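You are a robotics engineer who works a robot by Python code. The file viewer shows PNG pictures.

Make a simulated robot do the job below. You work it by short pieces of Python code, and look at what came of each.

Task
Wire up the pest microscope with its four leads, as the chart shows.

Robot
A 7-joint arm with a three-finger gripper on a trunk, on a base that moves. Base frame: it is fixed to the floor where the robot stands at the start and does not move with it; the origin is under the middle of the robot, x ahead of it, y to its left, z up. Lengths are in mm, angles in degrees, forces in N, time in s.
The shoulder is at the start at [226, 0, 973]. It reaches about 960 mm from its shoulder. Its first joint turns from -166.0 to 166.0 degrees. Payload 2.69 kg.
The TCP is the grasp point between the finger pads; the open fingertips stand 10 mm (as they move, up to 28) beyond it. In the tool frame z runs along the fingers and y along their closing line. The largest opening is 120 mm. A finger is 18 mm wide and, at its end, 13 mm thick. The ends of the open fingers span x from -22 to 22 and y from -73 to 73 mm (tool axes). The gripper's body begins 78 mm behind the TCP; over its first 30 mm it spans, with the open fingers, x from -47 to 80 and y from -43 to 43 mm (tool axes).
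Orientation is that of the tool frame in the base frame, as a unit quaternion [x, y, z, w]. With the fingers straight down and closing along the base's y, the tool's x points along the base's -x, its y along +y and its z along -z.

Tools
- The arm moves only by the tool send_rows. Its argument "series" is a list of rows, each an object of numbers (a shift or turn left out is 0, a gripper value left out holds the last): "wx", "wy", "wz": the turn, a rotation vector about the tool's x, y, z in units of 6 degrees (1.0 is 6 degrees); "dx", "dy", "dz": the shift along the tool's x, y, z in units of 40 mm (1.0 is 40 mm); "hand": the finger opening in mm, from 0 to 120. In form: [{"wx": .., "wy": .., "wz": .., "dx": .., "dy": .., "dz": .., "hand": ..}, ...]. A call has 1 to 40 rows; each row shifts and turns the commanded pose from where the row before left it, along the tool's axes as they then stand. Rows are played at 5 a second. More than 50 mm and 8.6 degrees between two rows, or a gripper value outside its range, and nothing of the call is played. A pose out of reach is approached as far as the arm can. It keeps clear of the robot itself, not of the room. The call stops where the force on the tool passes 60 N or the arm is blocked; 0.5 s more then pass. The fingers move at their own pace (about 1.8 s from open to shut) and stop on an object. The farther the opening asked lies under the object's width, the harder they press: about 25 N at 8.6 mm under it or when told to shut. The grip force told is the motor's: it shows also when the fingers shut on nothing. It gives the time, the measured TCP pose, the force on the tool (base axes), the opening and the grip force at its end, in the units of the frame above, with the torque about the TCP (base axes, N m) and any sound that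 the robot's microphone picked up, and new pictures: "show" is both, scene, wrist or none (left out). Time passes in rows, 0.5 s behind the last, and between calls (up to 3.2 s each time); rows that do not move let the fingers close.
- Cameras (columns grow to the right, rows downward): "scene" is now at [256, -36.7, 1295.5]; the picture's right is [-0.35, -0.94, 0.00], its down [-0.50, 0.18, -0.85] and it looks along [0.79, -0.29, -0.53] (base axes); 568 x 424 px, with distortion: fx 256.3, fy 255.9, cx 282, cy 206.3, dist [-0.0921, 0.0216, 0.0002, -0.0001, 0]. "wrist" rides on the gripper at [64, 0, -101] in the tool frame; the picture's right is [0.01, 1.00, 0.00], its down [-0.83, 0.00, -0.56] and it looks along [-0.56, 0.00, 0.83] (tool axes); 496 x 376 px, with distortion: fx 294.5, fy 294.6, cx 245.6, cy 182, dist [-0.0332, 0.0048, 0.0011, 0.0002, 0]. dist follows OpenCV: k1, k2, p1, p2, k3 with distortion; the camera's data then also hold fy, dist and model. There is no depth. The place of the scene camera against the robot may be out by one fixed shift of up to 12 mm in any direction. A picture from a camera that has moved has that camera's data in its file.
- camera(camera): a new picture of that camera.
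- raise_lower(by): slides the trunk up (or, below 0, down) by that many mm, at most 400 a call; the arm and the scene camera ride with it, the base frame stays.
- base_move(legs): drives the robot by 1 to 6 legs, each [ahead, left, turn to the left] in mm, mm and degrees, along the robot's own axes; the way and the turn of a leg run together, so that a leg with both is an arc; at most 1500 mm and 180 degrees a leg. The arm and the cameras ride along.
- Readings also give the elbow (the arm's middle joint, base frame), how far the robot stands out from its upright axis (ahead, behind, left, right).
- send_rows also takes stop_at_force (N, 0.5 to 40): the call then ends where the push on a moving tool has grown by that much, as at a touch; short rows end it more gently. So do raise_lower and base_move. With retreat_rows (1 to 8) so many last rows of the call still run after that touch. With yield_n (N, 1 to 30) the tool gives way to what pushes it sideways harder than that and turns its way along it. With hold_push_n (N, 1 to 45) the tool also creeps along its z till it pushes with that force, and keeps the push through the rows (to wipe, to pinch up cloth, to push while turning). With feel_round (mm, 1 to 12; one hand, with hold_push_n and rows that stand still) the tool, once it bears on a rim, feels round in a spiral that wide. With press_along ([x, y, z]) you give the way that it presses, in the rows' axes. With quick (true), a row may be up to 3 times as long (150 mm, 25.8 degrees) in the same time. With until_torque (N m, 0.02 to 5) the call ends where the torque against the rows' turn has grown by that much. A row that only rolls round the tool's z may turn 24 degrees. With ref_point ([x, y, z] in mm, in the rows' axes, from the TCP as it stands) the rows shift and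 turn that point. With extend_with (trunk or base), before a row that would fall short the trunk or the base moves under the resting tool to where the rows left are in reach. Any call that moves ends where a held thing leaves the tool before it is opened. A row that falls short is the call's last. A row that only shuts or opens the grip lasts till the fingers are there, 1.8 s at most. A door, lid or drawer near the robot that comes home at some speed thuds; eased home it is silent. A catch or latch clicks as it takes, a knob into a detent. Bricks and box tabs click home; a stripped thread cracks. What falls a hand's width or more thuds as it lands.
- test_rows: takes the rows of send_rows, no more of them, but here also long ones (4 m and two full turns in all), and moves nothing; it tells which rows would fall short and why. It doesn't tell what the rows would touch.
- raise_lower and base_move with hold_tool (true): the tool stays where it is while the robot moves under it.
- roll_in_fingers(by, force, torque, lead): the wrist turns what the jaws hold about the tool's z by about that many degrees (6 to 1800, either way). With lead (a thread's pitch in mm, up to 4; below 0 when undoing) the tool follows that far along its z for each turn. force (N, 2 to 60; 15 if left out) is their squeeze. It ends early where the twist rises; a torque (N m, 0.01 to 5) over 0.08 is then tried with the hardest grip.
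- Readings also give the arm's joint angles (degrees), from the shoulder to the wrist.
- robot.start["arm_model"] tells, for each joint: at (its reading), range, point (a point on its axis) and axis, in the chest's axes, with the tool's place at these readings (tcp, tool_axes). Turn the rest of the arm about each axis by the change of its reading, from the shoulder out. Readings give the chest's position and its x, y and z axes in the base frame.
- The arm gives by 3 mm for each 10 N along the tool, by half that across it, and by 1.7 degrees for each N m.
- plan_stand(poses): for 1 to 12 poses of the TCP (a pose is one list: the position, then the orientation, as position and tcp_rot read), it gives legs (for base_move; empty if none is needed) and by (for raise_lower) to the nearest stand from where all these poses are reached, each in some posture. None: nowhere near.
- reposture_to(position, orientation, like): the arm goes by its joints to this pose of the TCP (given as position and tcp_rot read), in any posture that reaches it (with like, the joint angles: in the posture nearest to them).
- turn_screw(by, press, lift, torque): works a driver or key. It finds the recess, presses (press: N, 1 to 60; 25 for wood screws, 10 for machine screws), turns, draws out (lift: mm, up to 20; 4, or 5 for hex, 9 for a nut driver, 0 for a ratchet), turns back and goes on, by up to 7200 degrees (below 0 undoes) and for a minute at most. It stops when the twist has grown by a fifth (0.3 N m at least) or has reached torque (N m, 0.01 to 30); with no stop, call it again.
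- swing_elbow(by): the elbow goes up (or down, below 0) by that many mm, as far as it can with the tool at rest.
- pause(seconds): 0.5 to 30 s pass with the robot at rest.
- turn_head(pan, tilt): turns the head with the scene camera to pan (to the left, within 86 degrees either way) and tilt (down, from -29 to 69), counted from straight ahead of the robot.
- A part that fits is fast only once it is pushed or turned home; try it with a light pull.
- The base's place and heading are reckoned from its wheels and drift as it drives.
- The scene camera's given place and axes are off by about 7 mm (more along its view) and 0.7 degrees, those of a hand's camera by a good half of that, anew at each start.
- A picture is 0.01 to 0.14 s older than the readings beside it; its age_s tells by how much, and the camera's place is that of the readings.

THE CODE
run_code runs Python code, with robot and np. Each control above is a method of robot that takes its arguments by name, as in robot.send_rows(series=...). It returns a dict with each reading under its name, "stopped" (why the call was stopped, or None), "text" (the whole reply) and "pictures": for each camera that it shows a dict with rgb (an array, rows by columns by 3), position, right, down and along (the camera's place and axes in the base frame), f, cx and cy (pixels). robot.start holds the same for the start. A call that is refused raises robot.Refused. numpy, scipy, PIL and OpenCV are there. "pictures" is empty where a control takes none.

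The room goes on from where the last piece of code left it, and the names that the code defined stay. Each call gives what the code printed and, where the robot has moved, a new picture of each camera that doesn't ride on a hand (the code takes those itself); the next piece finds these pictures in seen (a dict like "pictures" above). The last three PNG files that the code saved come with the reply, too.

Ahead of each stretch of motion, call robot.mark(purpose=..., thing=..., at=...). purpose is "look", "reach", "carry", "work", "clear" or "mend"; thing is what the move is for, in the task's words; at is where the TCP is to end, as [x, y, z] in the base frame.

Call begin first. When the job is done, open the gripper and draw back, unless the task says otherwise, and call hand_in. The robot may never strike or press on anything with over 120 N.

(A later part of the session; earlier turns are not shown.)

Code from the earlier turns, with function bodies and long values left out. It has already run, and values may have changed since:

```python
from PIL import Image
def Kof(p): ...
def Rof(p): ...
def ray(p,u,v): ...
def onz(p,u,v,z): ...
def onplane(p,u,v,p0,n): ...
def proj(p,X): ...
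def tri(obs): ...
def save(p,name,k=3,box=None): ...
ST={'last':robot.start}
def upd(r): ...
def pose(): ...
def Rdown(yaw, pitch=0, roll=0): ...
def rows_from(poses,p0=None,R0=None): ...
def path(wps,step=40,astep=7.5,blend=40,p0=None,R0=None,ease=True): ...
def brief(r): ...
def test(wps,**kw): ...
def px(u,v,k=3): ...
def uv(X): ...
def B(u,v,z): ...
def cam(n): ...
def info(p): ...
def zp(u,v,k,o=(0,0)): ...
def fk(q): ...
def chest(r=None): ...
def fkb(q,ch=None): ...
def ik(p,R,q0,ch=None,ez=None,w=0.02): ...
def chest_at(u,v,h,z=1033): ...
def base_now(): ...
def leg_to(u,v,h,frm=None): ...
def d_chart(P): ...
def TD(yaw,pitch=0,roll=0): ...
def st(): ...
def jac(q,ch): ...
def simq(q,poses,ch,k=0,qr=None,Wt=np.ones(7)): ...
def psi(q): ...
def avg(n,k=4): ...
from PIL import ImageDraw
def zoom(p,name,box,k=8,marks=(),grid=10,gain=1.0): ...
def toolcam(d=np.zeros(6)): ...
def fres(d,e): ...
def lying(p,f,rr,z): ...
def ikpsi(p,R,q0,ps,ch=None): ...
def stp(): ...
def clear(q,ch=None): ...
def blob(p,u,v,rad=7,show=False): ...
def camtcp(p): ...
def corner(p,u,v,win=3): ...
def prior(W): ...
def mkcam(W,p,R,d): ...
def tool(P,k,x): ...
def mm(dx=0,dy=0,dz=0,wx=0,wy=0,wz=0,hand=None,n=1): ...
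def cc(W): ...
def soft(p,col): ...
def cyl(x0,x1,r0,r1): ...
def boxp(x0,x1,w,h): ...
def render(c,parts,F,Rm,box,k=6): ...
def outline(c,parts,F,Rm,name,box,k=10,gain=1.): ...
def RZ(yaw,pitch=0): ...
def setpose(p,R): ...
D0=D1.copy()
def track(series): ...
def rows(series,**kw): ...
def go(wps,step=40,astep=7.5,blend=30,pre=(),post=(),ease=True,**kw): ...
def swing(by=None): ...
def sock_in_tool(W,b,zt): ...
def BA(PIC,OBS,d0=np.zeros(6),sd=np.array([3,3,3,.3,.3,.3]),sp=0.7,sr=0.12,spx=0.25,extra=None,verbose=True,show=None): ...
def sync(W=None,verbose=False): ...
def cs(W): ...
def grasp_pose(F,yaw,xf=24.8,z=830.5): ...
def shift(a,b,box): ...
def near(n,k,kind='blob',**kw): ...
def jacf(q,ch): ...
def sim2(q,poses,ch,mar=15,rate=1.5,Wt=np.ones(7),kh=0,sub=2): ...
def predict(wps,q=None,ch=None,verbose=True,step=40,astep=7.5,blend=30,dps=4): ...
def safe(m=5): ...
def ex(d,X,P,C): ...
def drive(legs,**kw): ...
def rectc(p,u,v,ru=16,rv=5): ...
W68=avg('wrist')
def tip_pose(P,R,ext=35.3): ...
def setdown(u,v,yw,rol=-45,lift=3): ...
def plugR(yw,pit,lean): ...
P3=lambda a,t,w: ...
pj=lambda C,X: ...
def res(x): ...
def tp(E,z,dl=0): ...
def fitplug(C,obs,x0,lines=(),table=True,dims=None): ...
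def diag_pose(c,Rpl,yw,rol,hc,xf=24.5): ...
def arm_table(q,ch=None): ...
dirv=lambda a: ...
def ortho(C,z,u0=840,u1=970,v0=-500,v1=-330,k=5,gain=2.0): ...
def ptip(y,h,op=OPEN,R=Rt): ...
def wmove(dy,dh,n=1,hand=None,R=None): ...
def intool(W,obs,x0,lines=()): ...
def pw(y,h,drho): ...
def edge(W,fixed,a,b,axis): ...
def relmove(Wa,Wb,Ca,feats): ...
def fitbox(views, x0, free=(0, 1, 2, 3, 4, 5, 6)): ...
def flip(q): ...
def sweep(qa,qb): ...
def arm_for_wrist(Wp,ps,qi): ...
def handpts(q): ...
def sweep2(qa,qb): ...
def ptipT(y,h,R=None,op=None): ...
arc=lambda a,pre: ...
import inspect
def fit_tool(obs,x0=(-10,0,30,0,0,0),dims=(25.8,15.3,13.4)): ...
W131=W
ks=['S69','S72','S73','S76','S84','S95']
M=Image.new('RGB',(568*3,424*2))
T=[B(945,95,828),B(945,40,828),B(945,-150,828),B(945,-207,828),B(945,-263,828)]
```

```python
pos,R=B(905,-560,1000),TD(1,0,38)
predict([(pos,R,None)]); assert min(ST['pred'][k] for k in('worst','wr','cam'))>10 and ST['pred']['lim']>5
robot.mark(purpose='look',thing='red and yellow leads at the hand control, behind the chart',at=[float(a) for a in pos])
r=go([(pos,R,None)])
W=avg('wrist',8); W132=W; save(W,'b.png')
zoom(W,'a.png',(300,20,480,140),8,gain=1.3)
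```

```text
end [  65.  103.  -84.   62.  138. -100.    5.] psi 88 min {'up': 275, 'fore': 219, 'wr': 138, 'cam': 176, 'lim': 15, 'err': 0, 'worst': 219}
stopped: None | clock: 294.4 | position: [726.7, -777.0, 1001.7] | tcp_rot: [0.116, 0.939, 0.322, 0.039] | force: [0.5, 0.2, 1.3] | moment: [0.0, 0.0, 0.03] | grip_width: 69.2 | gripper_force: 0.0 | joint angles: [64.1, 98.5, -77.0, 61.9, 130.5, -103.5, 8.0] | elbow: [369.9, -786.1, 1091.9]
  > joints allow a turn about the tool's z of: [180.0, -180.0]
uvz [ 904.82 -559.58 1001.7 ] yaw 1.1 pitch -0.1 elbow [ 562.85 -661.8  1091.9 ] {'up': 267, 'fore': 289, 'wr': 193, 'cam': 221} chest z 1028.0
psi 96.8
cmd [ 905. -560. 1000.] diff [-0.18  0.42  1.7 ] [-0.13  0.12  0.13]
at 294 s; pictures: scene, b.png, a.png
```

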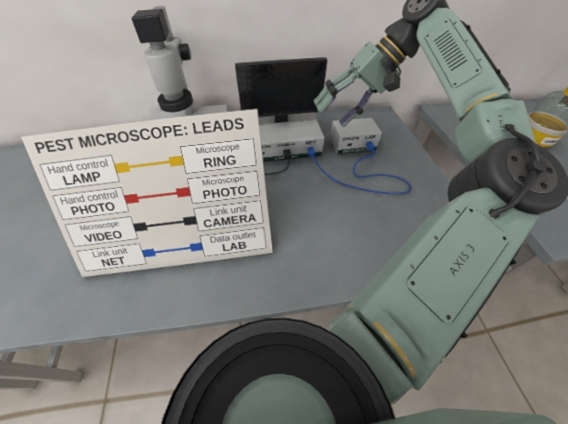

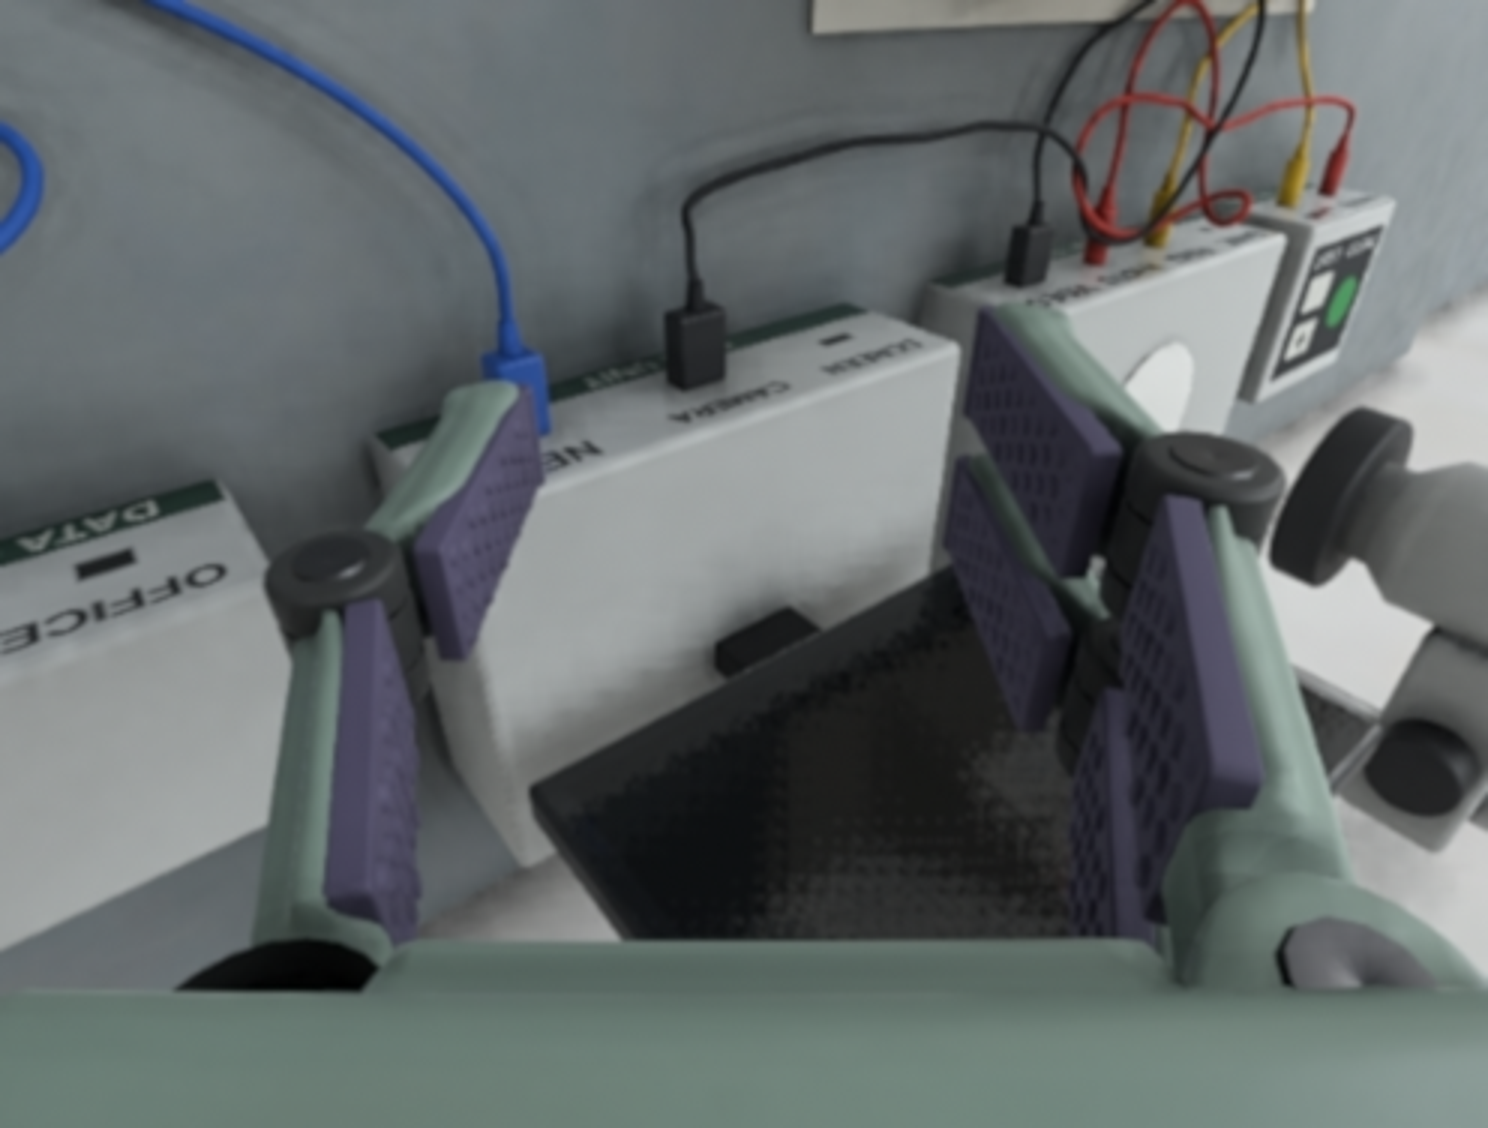

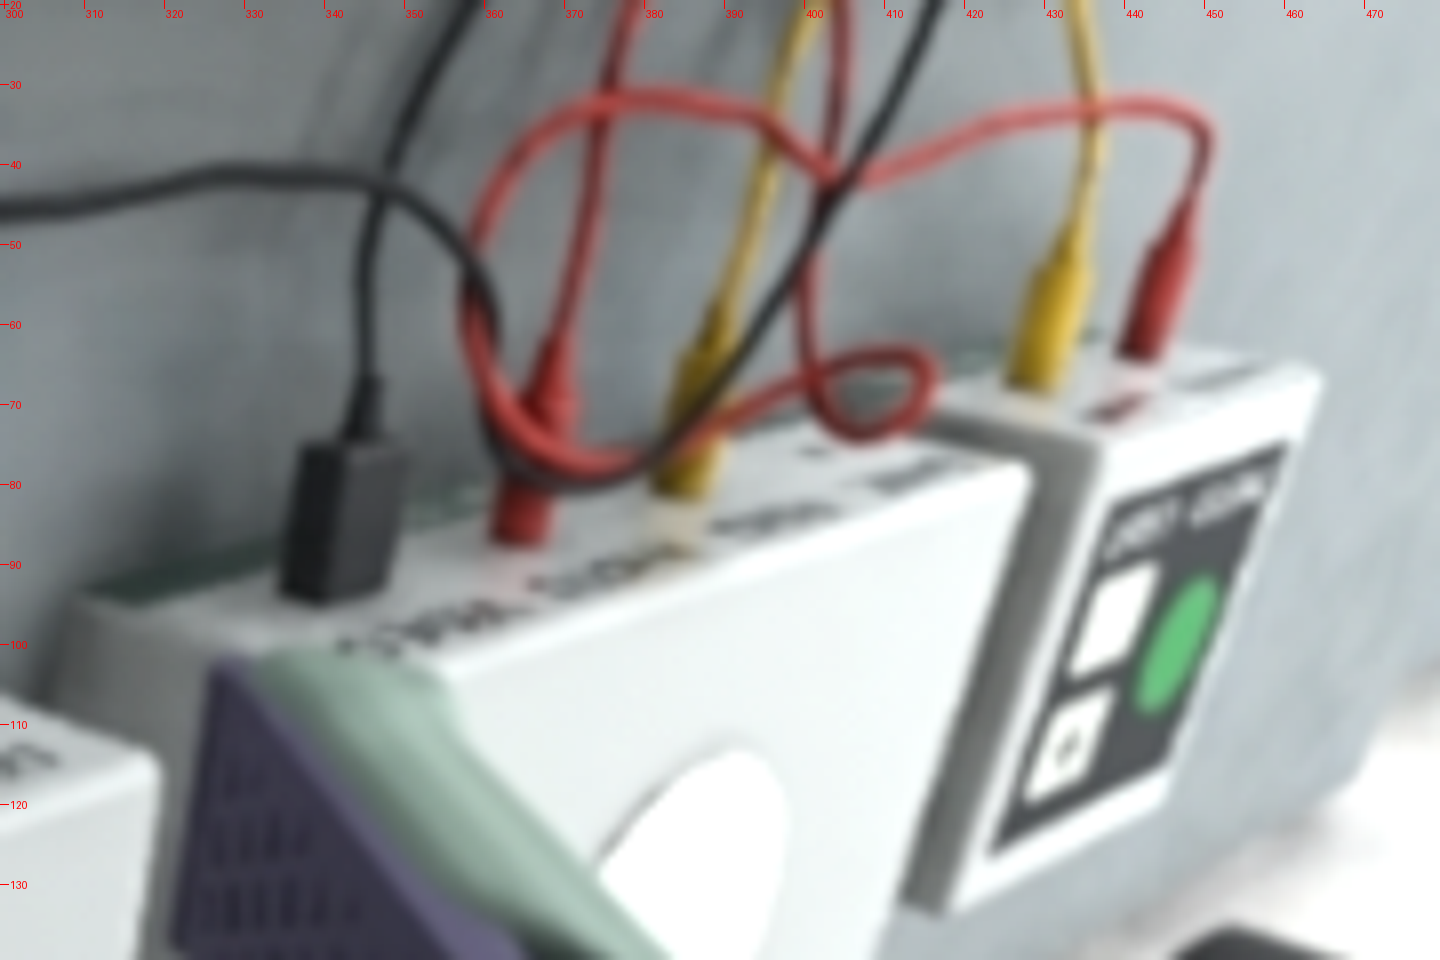

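Request:
hand_in()

```text
Handed in.
```

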